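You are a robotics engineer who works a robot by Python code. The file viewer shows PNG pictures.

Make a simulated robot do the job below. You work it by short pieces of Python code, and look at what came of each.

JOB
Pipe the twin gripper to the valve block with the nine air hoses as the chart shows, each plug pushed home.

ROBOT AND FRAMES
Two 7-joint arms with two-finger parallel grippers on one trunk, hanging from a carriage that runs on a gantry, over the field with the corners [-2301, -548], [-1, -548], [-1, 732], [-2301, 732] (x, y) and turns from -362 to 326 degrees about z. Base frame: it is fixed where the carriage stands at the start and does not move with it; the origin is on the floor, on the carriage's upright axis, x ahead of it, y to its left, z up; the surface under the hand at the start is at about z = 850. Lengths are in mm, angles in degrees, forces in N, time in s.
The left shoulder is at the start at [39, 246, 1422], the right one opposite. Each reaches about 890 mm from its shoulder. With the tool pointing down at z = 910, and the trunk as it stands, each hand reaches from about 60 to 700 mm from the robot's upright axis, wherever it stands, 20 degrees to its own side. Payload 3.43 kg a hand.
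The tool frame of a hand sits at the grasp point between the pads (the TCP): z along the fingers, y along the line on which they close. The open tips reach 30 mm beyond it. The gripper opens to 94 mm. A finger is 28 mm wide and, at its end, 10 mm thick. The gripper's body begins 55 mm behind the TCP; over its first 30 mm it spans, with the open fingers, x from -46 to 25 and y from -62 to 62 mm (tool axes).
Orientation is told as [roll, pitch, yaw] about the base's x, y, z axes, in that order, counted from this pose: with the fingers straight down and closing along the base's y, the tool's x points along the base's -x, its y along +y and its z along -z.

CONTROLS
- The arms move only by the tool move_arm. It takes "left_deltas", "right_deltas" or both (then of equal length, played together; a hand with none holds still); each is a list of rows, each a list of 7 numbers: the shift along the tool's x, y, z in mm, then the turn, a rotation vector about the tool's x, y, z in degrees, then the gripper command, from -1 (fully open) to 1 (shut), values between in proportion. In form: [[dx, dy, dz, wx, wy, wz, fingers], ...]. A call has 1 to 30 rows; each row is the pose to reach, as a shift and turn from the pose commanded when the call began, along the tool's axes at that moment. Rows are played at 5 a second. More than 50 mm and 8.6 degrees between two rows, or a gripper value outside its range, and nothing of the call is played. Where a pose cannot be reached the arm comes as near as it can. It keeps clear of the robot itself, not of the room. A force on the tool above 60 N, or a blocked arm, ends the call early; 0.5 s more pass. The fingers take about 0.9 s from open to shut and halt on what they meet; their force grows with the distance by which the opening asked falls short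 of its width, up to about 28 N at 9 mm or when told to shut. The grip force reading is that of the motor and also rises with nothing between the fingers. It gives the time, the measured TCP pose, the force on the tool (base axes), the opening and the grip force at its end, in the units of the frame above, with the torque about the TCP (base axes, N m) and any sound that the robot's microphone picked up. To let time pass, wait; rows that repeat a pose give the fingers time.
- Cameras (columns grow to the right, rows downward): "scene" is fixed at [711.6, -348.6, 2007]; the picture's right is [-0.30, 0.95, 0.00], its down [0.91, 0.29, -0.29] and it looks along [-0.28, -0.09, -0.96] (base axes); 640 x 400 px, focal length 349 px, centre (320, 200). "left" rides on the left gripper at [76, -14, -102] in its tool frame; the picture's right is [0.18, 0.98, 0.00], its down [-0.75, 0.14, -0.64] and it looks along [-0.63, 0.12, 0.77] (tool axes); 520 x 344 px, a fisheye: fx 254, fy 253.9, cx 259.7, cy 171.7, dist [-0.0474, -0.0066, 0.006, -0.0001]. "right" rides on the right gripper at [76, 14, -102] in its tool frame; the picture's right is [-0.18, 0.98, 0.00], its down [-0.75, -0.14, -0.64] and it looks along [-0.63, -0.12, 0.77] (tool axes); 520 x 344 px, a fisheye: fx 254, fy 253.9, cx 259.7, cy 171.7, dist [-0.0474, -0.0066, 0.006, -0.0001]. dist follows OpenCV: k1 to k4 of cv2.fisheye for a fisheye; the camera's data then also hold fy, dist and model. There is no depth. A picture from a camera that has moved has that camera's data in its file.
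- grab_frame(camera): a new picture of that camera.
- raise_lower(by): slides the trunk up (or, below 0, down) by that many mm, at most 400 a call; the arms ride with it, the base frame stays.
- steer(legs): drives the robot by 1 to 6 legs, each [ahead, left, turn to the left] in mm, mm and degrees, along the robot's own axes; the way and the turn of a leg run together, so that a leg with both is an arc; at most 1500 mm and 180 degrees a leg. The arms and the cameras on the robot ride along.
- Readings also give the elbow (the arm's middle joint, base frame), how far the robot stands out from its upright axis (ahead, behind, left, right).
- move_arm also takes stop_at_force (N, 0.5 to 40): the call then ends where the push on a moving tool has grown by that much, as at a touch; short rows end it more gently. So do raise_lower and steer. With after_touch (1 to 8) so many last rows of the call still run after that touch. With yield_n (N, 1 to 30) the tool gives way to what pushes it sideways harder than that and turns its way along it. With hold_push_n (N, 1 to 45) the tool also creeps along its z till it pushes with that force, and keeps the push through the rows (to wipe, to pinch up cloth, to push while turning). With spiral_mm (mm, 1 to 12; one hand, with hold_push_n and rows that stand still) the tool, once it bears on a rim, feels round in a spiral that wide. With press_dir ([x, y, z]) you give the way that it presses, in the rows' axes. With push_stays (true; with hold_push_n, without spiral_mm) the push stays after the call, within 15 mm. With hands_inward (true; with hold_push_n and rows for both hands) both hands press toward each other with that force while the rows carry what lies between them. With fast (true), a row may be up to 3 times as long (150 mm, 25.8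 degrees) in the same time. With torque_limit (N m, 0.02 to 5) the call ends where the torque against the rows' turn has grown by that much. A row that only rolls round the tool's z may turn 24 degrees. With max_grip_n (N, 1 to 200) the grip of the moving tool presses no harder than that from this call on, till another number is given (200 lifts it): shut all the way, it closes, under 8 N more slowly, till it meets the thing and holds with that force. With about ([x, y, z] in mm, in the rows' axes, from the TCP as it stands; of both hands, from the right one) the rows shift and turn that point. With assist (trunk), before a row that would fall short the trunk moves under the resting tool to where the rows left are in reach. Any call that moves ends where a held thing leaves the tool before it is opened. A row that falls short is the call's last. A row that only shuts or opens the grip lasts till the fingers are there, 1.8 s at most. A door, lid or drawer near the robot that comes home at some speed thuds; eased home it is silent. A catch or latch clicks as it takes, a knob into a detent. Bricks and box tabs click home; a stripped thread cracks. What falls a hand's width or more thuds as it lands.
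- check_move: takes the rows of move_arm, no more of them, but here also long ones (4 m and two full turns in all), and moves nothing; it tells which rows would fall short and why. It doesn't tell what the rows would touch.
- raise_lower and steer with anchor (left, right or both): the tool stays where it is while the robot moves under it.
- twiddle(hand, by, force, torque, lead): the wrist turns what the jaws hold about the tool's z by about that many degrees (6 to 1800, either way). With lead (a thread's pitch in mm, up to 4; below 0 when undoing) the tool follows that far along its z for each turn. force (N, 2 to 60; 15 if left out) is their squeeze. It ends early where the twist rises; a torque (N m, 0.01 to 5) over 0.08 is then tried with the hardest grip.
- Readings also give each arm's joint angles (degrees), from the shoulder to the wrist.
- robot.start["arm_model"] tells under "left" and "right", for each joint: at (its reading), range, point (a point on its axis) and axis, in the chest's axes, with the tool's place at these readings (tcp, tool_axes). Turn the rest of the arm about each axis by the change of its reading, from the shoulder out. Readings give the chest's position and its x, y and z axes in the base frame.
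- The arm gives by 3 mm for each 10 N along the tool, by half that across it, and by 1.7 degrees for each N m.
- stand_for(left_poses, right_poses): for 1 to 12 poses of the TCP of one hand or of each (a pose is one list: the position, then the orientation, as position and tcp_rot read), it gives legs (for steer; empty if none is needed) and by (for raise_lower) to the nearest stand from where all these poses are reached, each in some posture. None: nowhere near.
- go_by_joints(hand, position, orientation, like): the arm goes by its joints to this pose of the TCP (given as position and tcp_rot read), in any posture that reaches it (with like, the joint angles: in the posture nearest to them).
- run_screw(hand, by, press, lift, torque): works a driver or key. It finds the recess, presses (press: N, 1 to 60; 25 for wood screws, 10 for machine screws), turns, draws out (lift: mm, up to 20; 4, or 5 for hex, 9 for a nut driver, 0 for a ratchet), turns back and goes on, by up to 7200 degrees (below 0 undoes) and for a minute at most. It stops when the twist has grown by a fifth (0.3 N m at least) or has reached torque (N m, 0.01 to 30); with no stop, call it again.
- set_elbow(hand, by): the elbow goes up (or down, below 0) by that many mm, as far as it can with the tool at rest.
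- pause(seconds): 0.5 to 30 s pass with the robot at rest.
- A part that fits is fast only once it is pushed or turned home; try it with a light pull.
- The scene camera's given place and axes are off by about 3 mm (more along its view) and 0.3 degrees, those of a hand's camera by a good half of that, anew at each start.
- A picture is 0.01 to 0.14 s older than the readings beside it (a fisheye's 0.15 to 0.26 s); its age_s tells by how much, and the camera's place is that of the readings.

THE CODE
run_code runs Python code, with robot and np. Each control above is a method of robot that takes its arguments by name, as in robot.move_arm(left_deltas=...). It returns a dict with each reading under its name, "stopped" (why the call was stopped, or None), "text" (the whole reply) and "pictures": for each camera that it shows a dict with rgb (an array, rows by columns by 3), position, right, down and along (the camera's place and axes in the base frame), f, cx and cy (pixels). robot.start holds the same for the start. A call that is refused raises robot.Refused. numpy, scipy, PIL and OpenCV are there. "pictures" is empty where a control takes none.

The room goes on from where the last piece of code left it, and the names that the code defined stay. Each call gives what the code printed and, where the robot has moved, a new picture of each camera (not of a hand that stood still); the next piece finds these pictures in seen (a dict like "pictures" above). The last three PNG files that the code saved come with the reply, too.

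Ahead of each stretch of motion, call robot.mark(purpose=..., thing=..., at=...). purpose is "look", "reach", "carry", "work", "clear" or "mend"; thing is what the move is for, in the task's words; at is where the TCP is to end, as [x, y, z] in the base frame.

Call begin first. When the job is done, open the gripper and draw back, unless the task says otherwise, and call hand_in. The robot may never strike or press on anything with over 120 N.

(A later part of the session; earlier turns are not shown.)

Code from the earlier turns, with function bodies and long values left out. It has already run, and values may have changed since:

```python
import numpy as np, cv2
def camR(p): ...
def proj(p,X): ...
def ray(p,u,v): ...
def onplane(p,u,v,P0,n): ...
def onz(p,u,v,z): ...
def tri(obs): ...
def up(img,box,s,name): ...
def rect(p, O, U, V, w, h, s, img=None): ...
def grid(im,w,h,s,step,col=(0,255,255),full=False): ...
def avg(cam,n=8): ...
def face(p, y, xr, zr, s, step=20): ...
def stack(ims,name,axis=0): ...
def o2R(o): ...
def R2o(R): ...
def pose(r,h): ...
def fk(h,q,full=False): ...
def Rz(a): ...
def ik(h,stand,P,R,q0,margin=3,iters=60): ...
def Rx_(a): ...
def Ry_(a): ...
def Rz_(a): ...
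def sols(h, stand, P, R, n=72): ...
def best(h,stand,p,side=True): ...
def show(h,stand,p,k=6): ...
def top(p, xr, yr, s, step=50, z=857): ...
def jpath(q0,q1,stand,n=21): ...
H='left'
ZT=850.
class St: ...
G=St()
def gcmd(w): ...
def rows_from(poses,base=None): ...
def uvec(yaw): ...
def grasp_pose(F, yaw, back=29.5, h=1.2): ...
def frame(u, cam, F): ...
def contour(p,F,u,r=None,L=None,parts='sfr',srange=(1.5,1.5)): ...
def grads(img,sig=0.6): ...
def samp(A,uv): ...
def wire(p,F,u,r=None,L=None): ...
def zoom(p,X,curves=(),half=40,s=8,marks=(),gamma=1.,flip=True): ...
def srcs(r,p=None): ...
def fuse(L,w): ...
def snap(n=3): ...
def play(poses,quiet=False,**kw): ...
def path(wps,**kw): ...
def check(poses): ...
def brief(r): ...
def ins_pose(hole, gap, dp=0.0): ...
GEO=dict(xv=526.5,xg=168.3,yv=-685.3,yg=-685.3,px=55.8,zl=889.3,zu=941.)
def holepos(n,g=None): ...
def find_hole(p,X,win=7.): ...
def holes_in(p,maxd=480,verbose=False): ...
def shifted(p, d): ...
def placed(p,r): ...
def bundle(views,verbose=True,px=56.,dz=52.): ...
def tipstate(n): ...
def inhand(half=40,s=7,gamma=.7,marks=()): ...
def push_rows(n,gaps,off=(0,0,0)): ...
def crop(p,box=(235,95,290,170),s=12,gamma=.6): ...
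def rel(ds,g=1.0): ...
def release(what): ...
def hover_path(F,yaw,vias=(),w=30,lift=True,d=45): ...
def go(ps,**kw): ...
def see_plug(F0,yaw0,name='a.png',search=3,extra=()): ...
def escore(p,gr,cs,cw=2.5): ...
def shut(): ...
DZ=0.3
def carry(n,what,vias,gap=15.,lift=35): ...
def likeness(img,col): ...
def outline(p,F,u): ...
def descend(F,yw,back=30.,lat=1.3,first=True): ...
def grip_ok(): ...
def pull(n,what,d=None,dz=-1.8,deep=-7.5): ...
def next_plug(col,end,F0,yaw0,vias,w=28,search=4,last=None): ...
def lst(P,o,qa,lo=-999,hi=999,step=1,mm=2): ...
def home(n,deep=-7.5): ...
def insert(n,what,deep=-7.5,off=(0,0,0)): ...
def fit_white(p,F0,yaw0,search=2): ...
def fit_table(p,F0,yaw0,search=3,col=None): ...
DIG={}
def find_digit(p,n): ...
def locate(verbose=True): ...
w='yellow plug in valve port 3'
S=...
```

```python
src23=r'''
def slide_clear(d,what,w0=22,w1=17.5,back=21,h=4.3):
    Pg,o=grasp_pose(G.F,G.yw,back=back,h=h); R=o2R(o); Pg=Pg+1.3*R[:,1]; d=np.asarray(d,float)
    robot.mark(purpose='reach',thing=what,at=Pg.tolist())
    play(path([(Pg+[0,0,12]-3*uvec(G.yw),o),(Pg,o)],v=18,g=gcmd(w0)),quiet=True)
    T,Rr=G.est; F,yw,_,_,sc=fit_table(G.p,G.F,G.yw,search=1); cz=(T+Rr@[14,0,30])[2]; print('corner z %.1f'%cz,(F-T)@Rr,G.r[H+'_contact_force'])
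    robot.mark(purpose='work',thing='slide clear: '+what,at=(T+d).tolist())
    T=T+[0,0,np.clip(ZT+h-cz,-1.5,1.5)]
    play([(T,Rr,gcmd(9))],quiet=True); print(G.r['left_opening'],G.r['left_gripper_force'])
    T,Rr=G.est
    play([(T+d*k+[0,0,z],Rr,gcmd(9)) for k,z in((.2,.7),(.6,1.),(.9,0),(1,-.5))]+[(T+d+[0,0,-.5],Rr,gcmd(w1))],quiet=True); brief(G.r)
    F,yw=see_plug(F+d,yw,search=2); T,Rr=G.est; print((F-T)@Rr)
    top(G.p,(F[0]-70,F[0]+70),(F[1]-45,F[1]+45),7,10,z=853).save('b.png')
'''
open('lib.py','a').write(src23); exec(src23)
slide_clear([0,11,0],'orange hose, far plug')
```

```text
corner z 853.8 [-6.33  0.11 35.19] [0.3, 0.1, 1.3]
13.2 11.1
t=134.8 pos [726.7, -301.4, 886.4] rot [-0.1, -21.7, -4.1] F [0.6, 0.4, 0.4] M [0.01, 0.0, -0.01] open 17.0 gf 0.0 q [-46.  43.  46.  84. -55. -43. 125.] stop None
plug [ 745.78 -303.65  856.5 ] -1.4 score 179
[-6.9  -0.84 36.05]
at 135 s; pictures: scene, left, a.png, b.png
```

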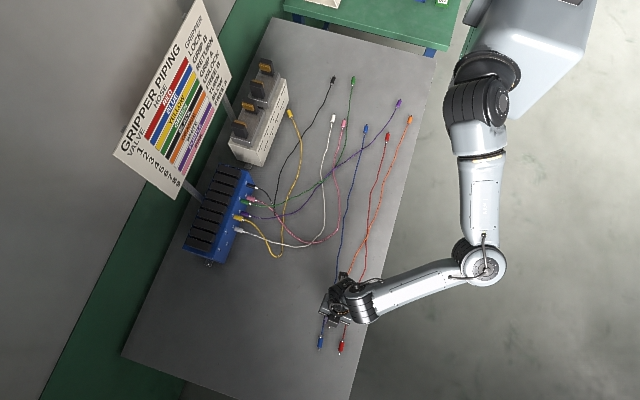

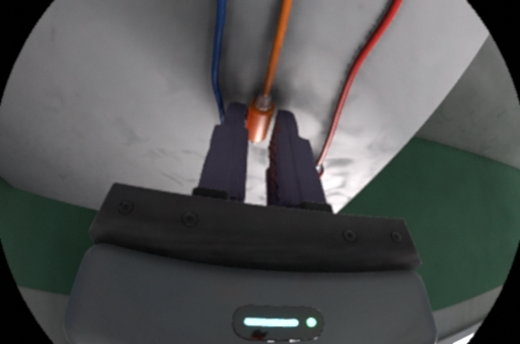

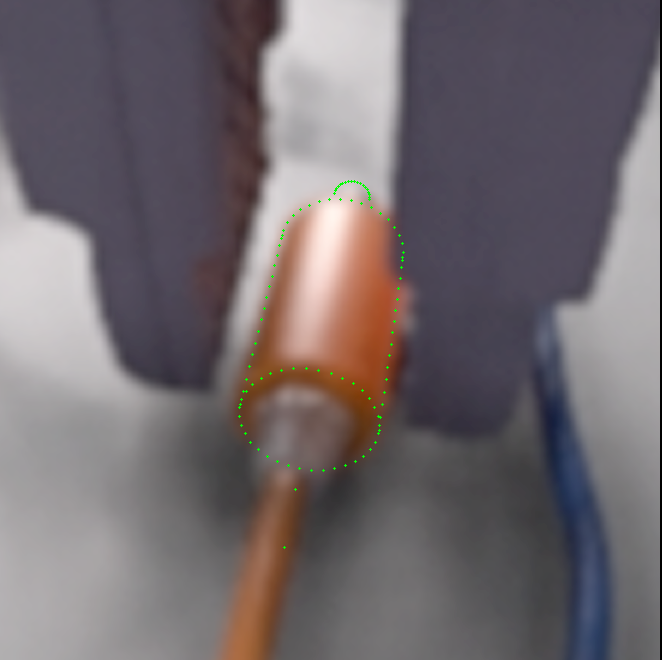

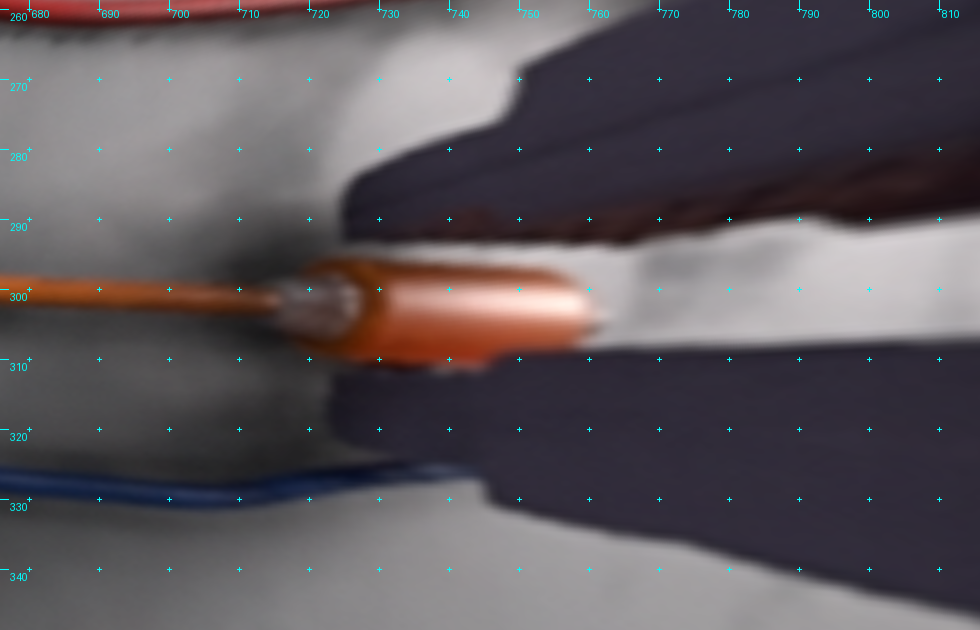

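```python
robot.mark(purpose='reach',thing='orange hose, far plug',at=grasp_pose(G.F,G.yw)[0].tolist())
if descend(G.F,-3,first=False) and grip_ok():
    carry(6,'orange hose plug to valve port 6',[([665,-460,1000],[0,-22,-48])])
    face(G.loc,GEO['yv'],(400,700),(840,990),4,10).save('b.png')
```

```text
touch z 883.6 (nominal 883.1) [-0.4, -0.5, 0.9] True
in tool [-15.62  -1.29  35.47] yaw diff 3.1 back 29.4 dz -0.1
shut: opening 12.6 force 27.9 [0.5, 0.6, -0.3]
t=141.3 pos [613.4, -645.0, 917.9] rot [0.0, -22.3, -89.8] F [-0.3, -0.7, -0.2] M [0.0, -0.04, 0.02] open 12.7 gf 28.0 q [ 21.  60. -17.  53. -57. -16.  58.] stop None
   est [ 612.79 -644.9   917.31] [ -0.03 -22.31 -89.88] dev [[0.6, -0.1, 0.6], [-0.1, -0.0, -0.6], [-0.3, 0.1, 0.3]]
   located by [] digits [4, 7] shift [ 0.52 -0.89 -0.67  0.08 -0.16  0.15] res 0.08
   pin tip - hole [0.24 3.81 2.  ]  sleeve gap 13.8  u [0.005, -1.0, 0.001]
at 141 s; pictures: scene, left, a.png, b.png
```

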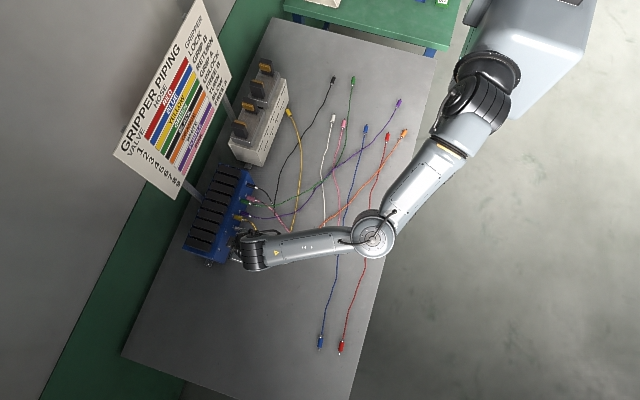

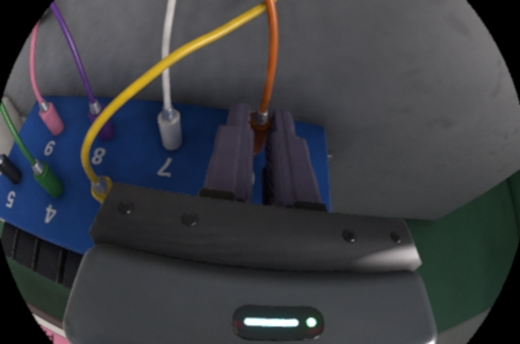

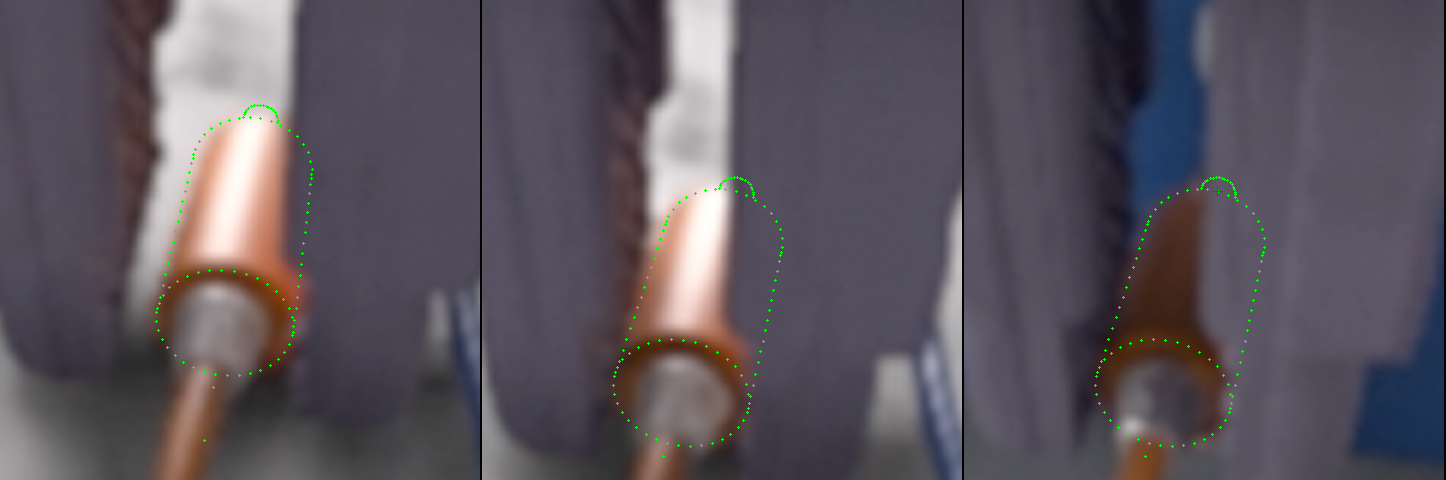

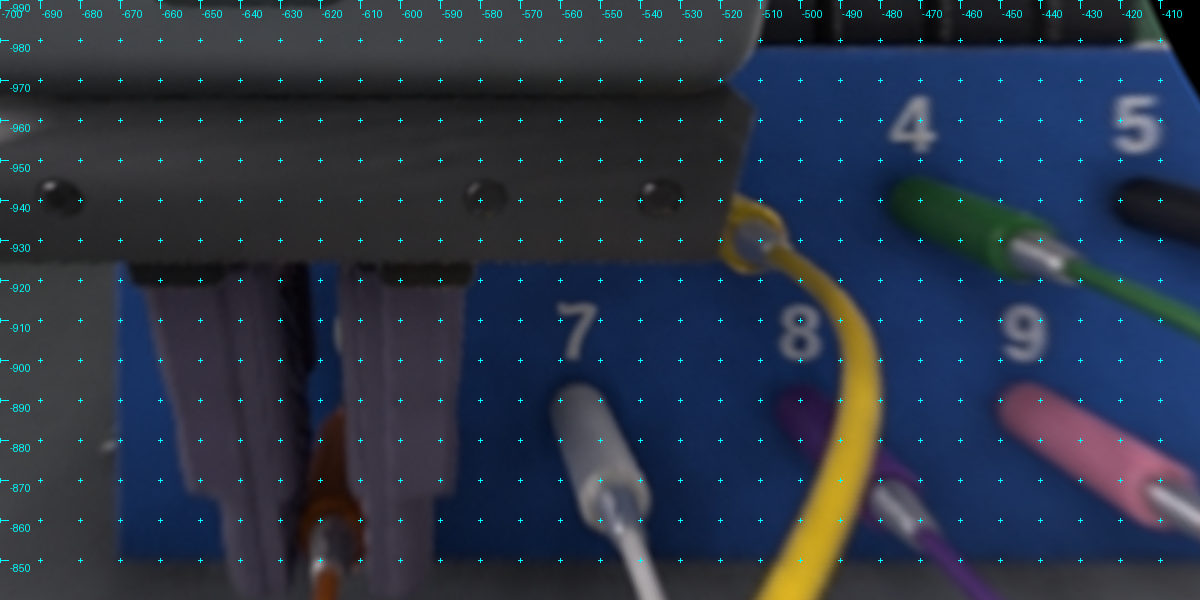

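```python
w='orange plug in valve port 6'
if insert(6,w,off=(0,0,-0.2)) and pull(6,w):
    next_plug('blue','far',(817.5,-314),7,[([700,-490,1000],[0,-22,-48])],last=w,search=5)
    S=avg('scene',3); top(S,(-200,900),(-760,-190),1.4).save('c.png')
```

```text
pin tip - hole [-0.09 -2.15  0.61]  sleeve gap 7.8  u [-0.008, -1.0, -0.001]
   entry F [-2.1, 6.7, 2.7] None
   pin tip - hole [ 0.1  -7.27  1.12]  sleeve gap 2.7  u [-0.009, -1.0, -0.019]
   home F [-3.9, 16.1, 4.6] snap True None ['heard: snap']
   pin tip - hole [-0.06 -7.95  0.52]  sleeve gap 2.1  u [-0.002, -1.0, 0.007]
   pull F [1.0, -6.2, -3.0] moved 0.0 HOLDS []
t=149.9 pos [774.0, -318.8, 921.3] rot [-0.1, -21.8, 7.0] F [0.5, -0.5, 0.9] M [0.0, 0.03, 0.0] open 27.6 gf 0.1 q [-40.  51.  48.  73. -64. -44. 135.] stop None
   est [ 774.42 -318.62  922.27] [ -0.18 -21.8    6.93] dev [[-0.4, -0.2, -1.0], [0.4, -0.1, -0.0], [-0.2, 0.3, 0.7]]
plug [ 817.41 -315.64  856.5 ] 7.7 score 166
at 150 s; pictures: scene, left, a.png, b.png, c.png
```

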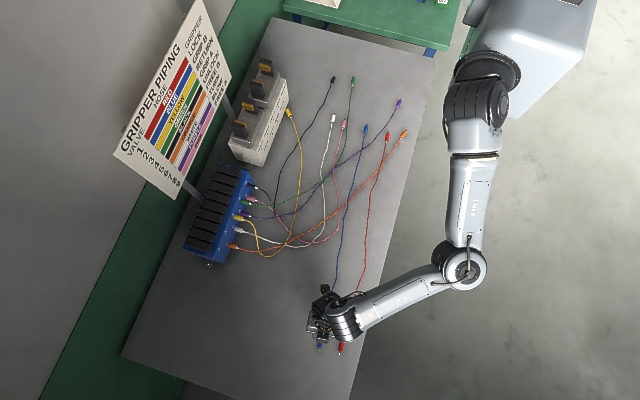

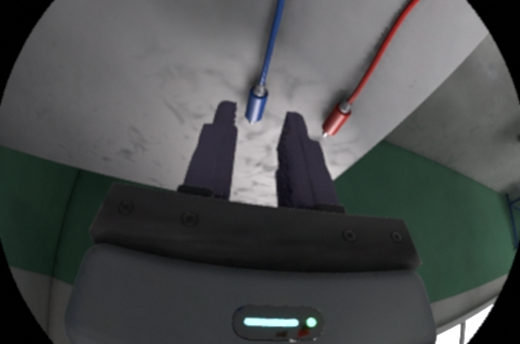

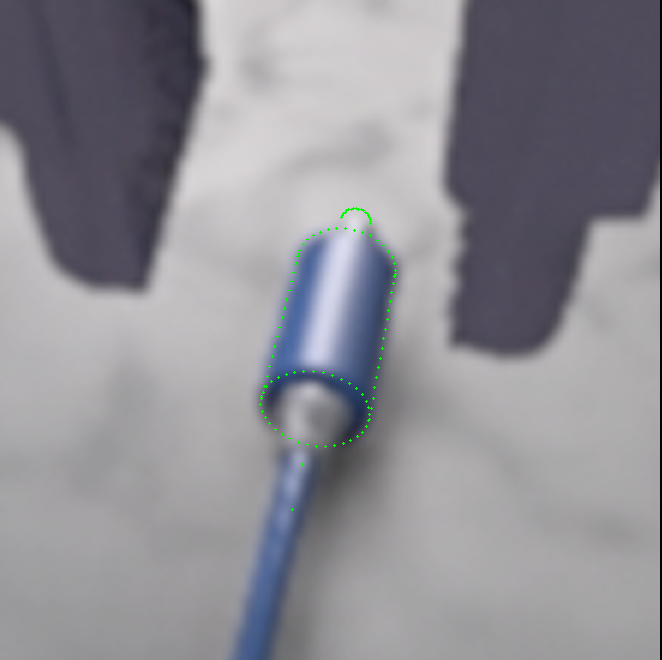

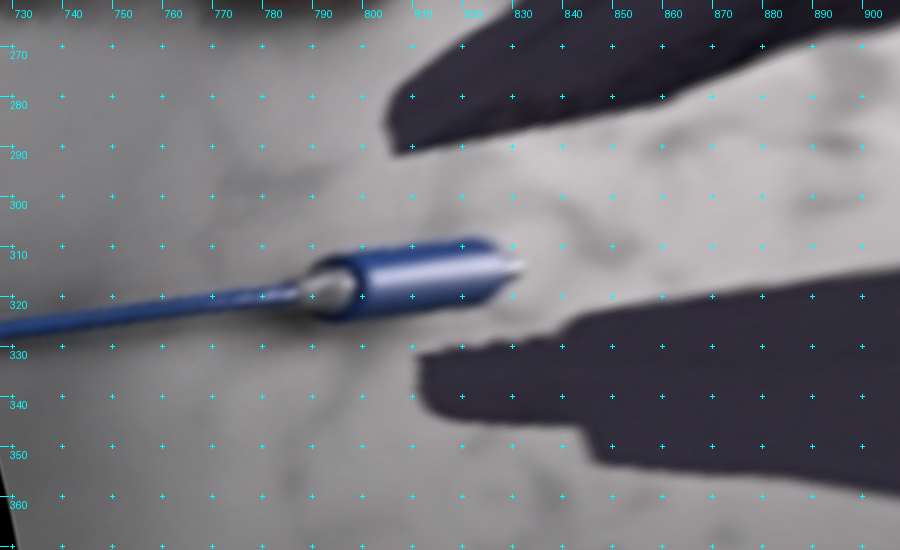

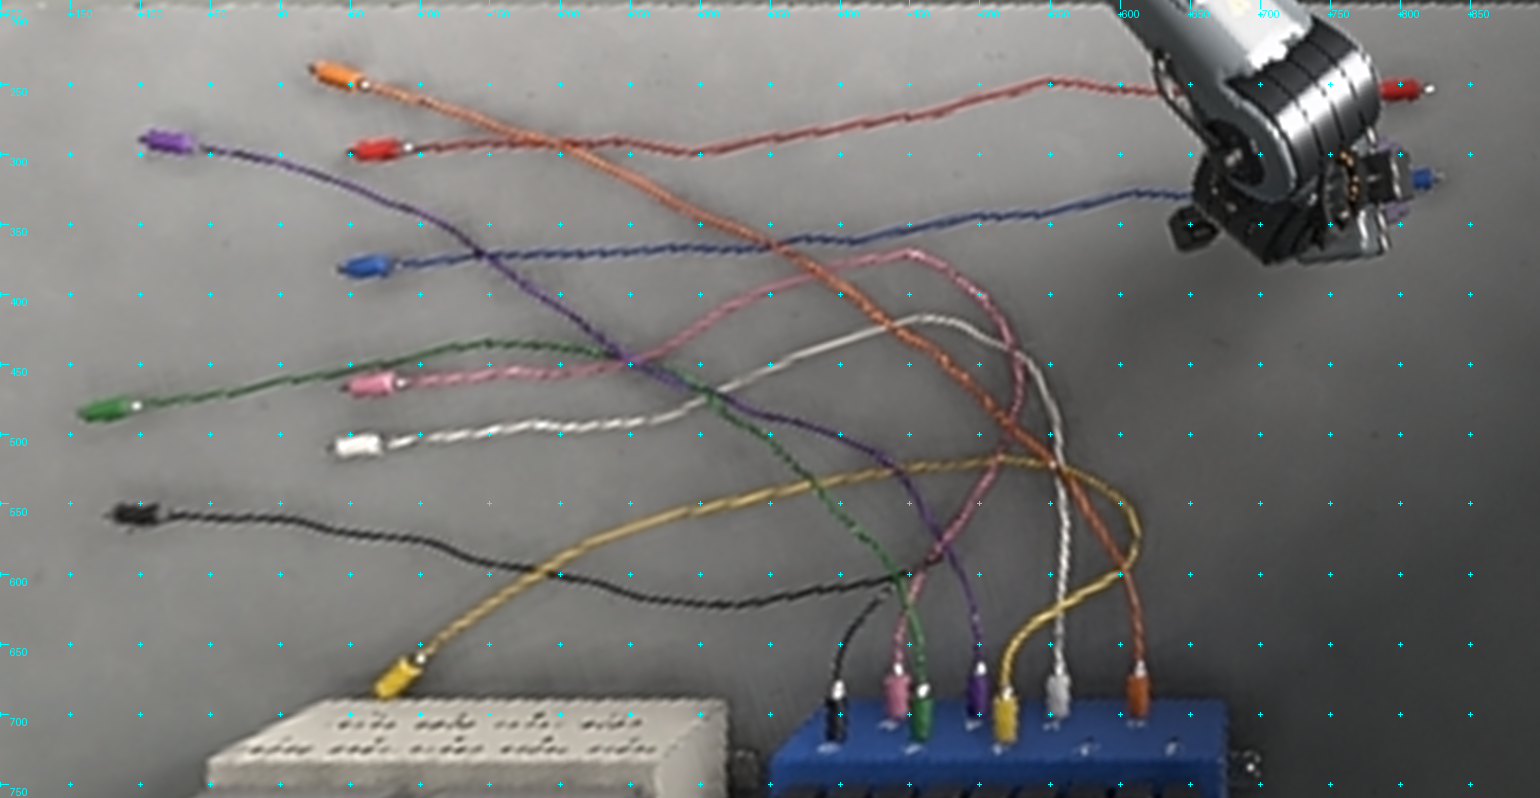

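```python
if descend(G.F,G.yw-0.4) and grip_ok():
    carry(2,'blue hose plug to valve port 2',[([690,-460,1005],[0,-22,-45])])
    def seated(p,names):
        return [zoom(p,holepos(n)+[0,14,0],wire(p,holepos(n)+[0,0.5,0],np.array([0,-1.,0]))[:5],half=28,s=6,gamma=.65) for n in names]
    stack(seated(G.loc,[6,3,7,4]),'b.png',1)
```

```text
touch z 883.1 (nominal 883.1) [-0.6, -0.3, 1.5] True
in tool [-17.42  -1.73  36.19] yaw diff 0.7 back 31.4 dz 0.4
shut: opening 12.5 force 27.5 [0.1, -0.9, 0.9]
t=157.8 pos [584.5, -643.0, 967.8] rot [-0.2, -22.1, -89.7] F [-0.4, -0.3, -0.3] M [0.03, -0.01, -0.02] open 12.3 gf 27.6 q [ 17.  65. -15.  68. -62. -17.  71.] stop None
   est [ 584.75 -644.27  968.29] [ -0.24 -22.13 -89.73] dev [[-0.2, 1.3, -0.5], [0.8, -0.5, 0.3], [-0.7, -0.3, -0.0]]
   located by [1] digits [] shift [ 1.18  1.51 -1.85  0.11 -0.07  0.15] res 0.03
   pin tip - hole [ 0.79  4.99 -0.34]  sleeve gap 15.0  u [0.006, -1.0, -0.002]
at 158 s; pictures: scene, left, a.png, b.png
```

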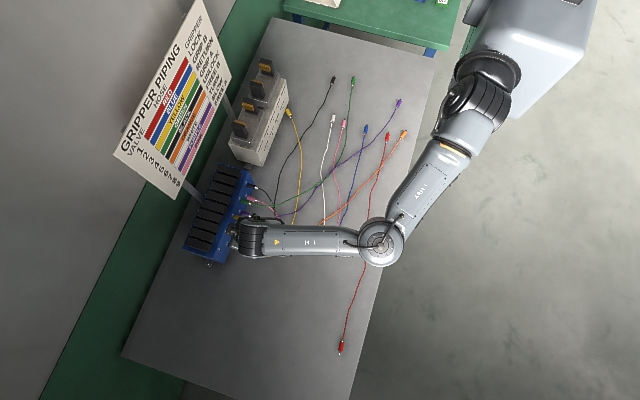

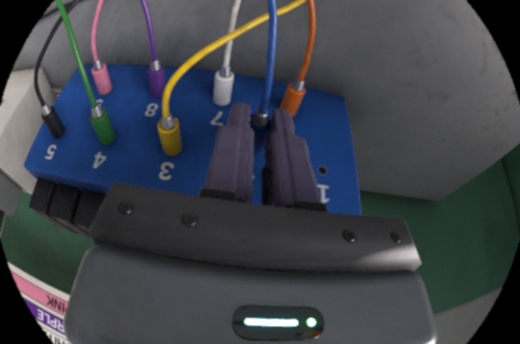

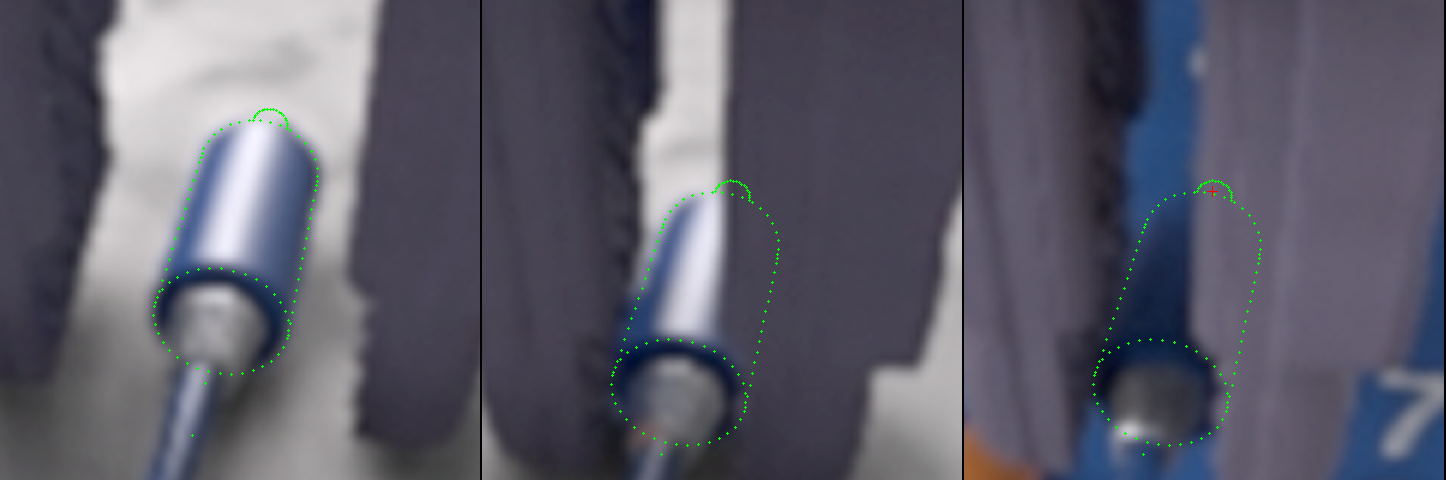

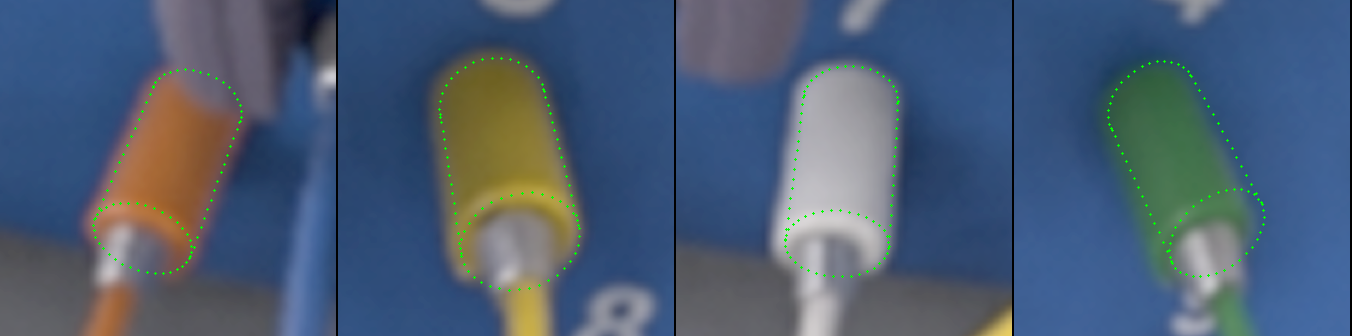

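```python
src24=r'''
def find_digit(p,n):
    X=holepos(n)+[0,0,19.3]; uv=proj(p,X)
    if not(8<uv[0]<511 and 8<uv[1]<335) or (X-p['position'])@p['along']<=0: return None
    s=4
    for it in range(3):
        im=rect(p,X,[1,0,0],[0,0,1],(-9.5,9.51),(-10.5,10.51),s).astype(float)
        a=np.arange(im.shape[1])/s-9.5; b=np.arange(im.shape[0])/s-10.5; A,B=np.meshgrid(a,b)
        rim=(np.abs(A)>8.5)|(np.abs(B)>9.6); rr=im[...,0]/np.maximum(im[...,2],1)
        R_=(im[...,0]/255)**2.2; w=R_-np.median(R_[rim]); pk=w.max()
        if pk<0.015: return None
        w=np.clip(w-0.12*pk,0,None)*~rim
        c=np.array([(w*A).sum(),0,(w*B).sum()])/w.sum(); out=X+c
        X=out-(DIG.get(n,np.array([0,0,19.3]))-[0,0,19.3])
    if np.percentile(rr[rim],98)>0.55: return None
    return out
'''
open('lib.py','a').write(src24); exec(src24)
locate(); tipstate(2)
stack(seated(G.loc,[6,3,7,4]),'b.png',1)
```

```text
located by [1] digits [3, 4, 5] shift [ 0.71  2.52 -1.39  0.1  -0.15  0.13] res 0.27
   pin tip - hole [0.34 6.   0.11]  sleeve gap 16.0  u [0.005, -1.0, -0.002]
at 158 s; pictures: b.png
```

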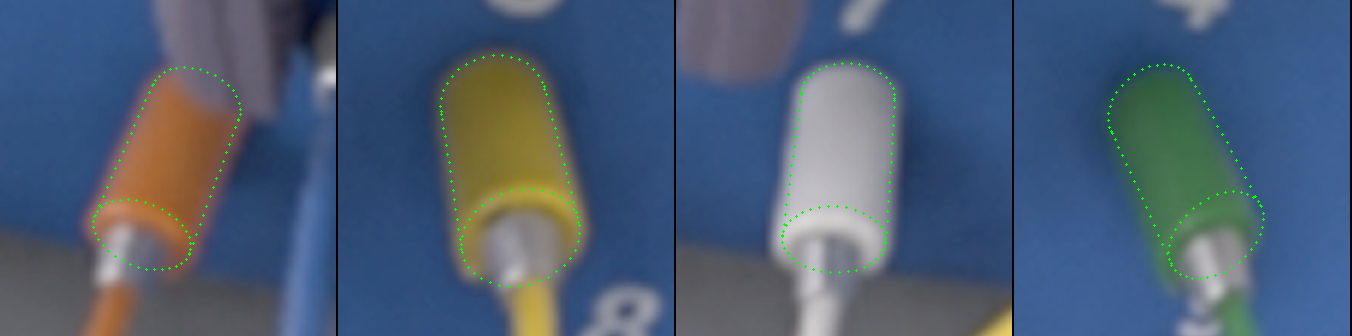

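```python
w='blue plug in valve port 2'
if insert(2,w,off=(0,0,0.2)) and pull(2,w):
    next_plug('red','far',(810,-253),3,[([690,-460,1020],[0,-22,-48])],last=w,search=5)
```

```text
pin tip - hole [ 0.24 -2.66  0.28]  sleeve gap 7.3  u [-0.005, -1.0, -0.012]
   entry F [-1.8, 7.2, 1.1] None
   pin tip - hole [ 0.16 -9.44 -0.41]  sleeve gap 0.6  u [-0.006, -1.0, -0.027]
   home F [-0.8, 15.7, 1.9] snap True None ['heard: snap']
   pin tip - hole [ 0.08 -9.76  0.42]  sleeve gap 0.2  u [-0.001, -1.0, -0.002]
   pull F [0.8, -3.5, -4.0] moved 0.4 HOLDS []
t=166.6 pos [767.4, -254.4, 924.2] rot [-0.2, -21.9, 3.1] F [0.0, 0.9, 0.7] M [0.0, -0.03, 0.0] open 28.6 gf 0.0 q [-46.  40.  58.  81. -63. -46. 124.] stop None
   est [ 766.98 -254.85  924.88] [ -0.25 -21.89   3.18] dev [[0.4, 0.4, -0.7], [0.4, -0.3, 0.2], [-0.8, 0.1, 0.2]]
plug [ 810.06 -252.16  856.5 ] 4.0 score 200
at 167 s; pictures: scene, left, d.png, a.png, b.png
```

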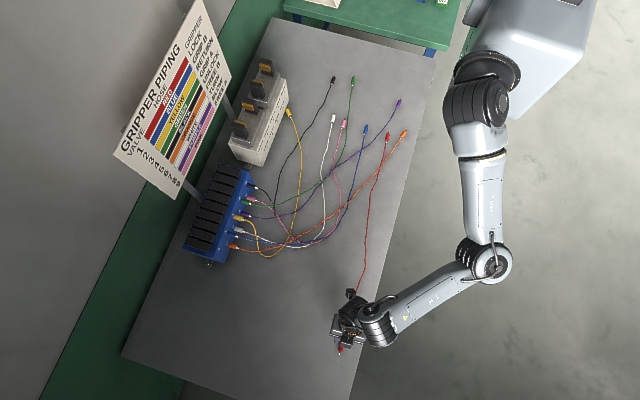

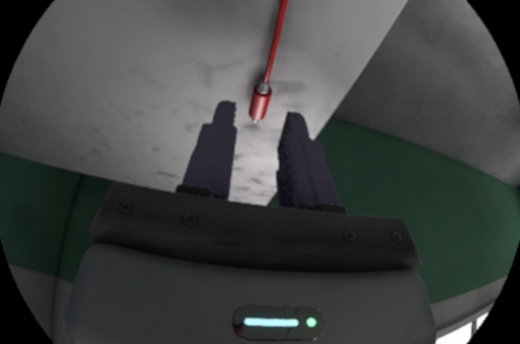

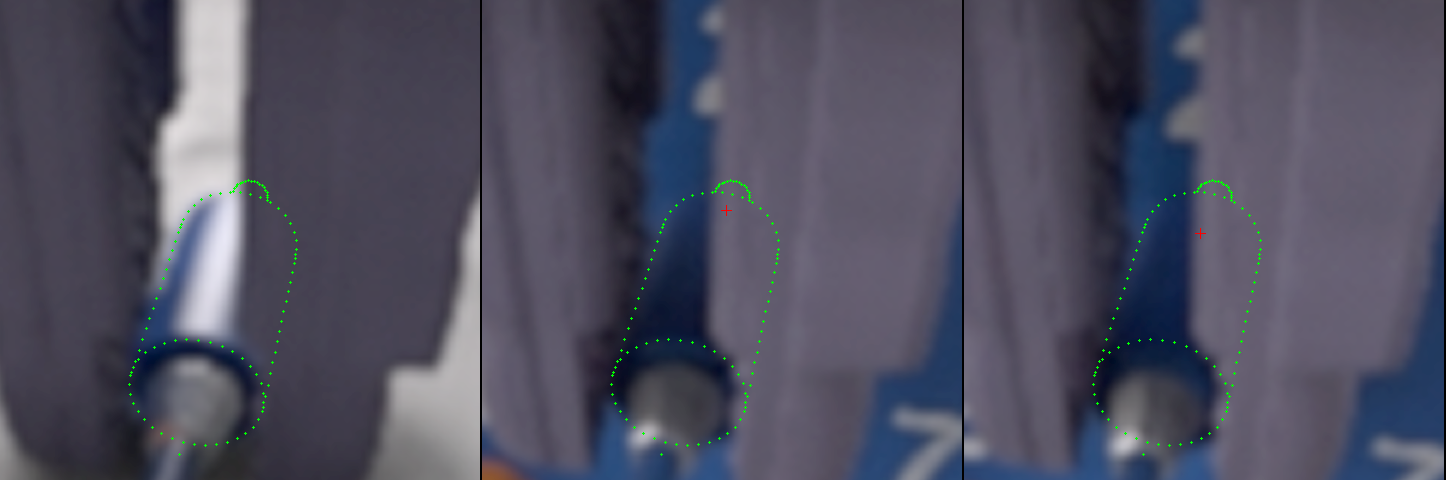

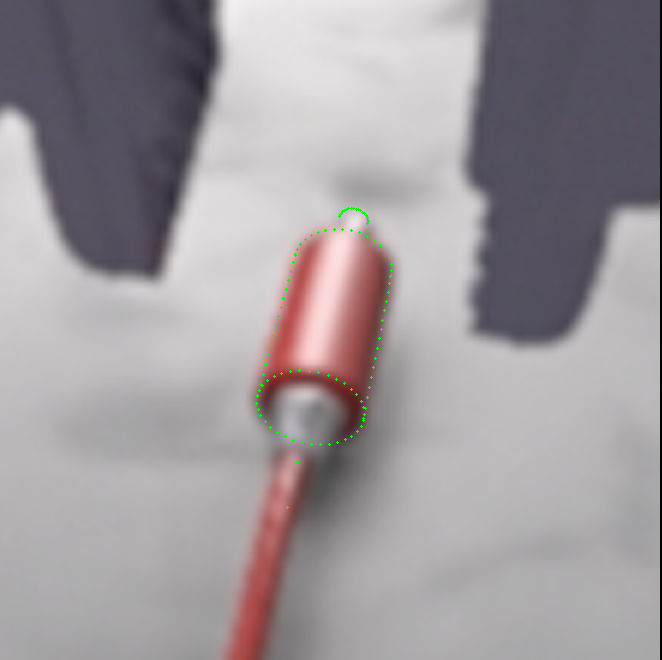

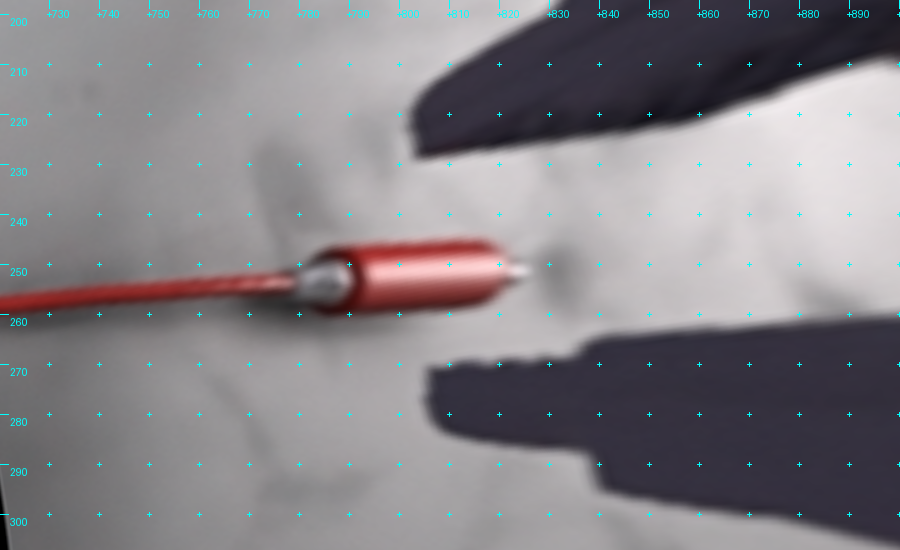

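```python
if descend(G.F,G.yw-0.3) and grip_ok():
    carry(1,'red hose plug to valve port 1',[([700,-440,1000],[0,-22,-45])])
    stack(seated(G.loc,[2,6,3,7]),'b.png',1)
    face(G.loc,GEO['yv'],(400,700),(840,990),4,10).save('c.png')
```

```text
touch z 883.7 (nominal 883.1) [0.4, 0.0, 0.8] True
in tool [-16.05  -1.9   35.43] yaw diff 0.8 back 29.9 dz -0.3
shut: opening 12.3 force 28.1 [0.0, 0.3, 1.2]
t=174.4 pos [643.0, -645.6, 966.9] rot [0.2, -21.7, -90.0] F [-0.1, 0.1, -1.0] M [0.02, -0.03, 0.02] open 12.2 gf 27.9 q [ 26.  63. -16.  51. -64. -16.  58.] stop None
   est [ 643.59 -645.32  967.67] [  0.17 -21.73 -89.95] dev [[-0.6, -0.3, -0.8], [0.8, -0.4, 0.8], [-0.5, 0.7, -0.5]]
   located by [] digits [2, 3, 4, 7] shift [ 0.26 -1.28 -0.65  0.05  0.19  0.28] res 0.25
   pin tip - hole [2.79 2.87 0.25]  sleeve gap 12.9  u [0.007, -1.0, -0.002]
at 174 s; pictures: scene, left, a.png, b.png, c.png
```

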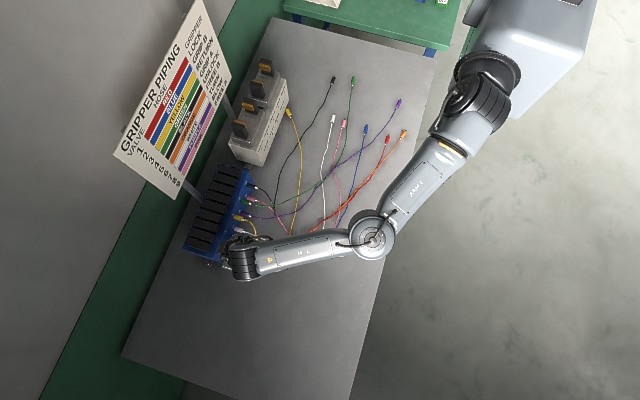

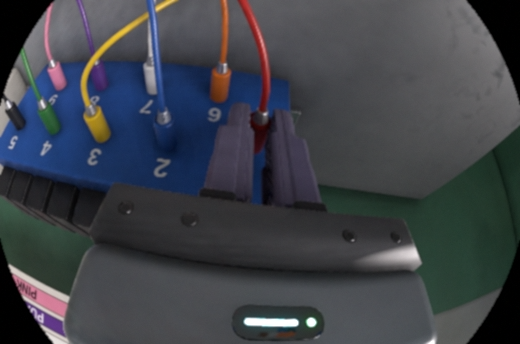

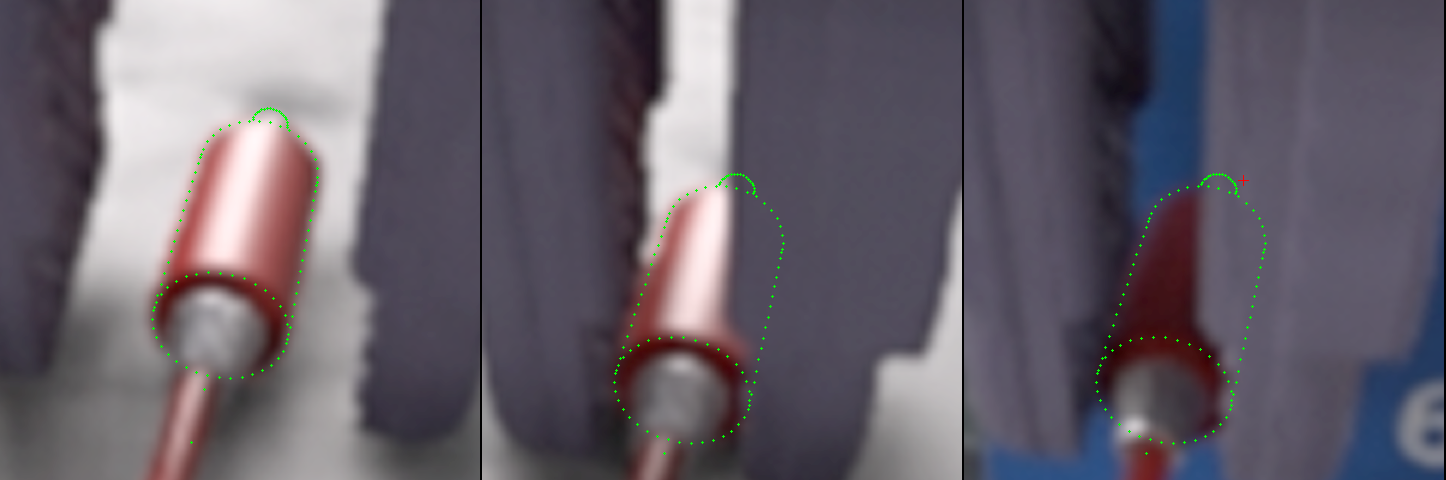

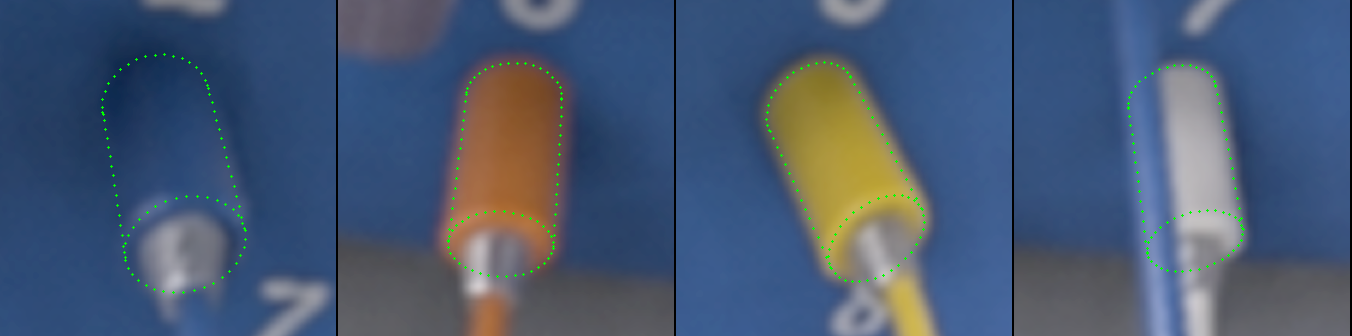

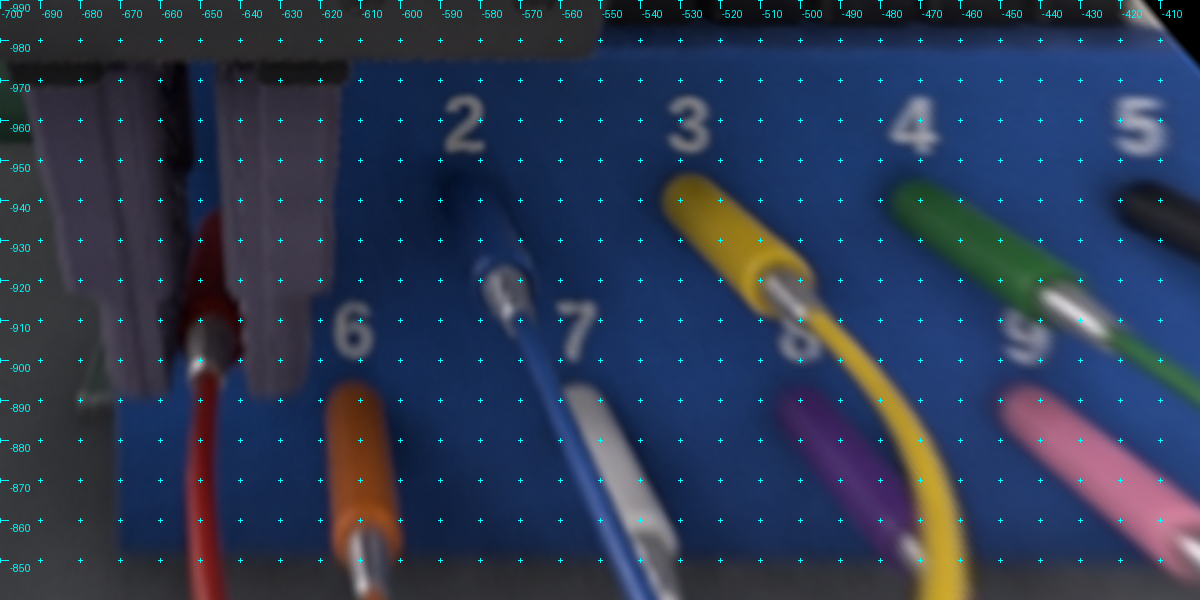

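```python
w='red plug in valve port 1'
P,o=ins_pose(holepos(1)+[0,0,DZ+0.2],12.3); play([(P,o2R(o),1.)]*2,quiet=True); locate(); tipstate(1)
if insert(1,w,off=(0,0,0.2)) and pull(1,w): print('ok')
S=avg('scene',3); top(S,(-200,400),(-760,-190),2.4).save('c.png')
```

```text
located by [] digits [2, 3, 4, 5, 7] shift [-0.57  0.24 -1.17  0.04 -0.05  0.1 ] res 0.38
   pin tip - hole [-0.28  3.2   0.59]  sleeve gap 13.2  u [-0.0, -1.0, 0.005]
   pin tip - hole [ 0.08 -1.79  1.06]  sleeve gap 8.2  u [0.0, -1.0, -0.009]
   entry F [-1.0, 5.8, 2.1] None
   pin tip - hole [ 0.42 -8.23  0.72]  sleeve gap 1.8  u [-0.0, -1.0, -0.024]
   home F [-1.5, 12.9, 1.7] snap True None ['heard: snap']
   pin tip - hole [ 0.17 -8.48  1.  ]  sleeve gap 1.5  u [0.004, -1.0, 0.003]
   pull F [1.9, -7.9, -3.1] moved 0.5 HOLDS []
ok
at 179 s; pictures: scene, left, d.png, c.png
```

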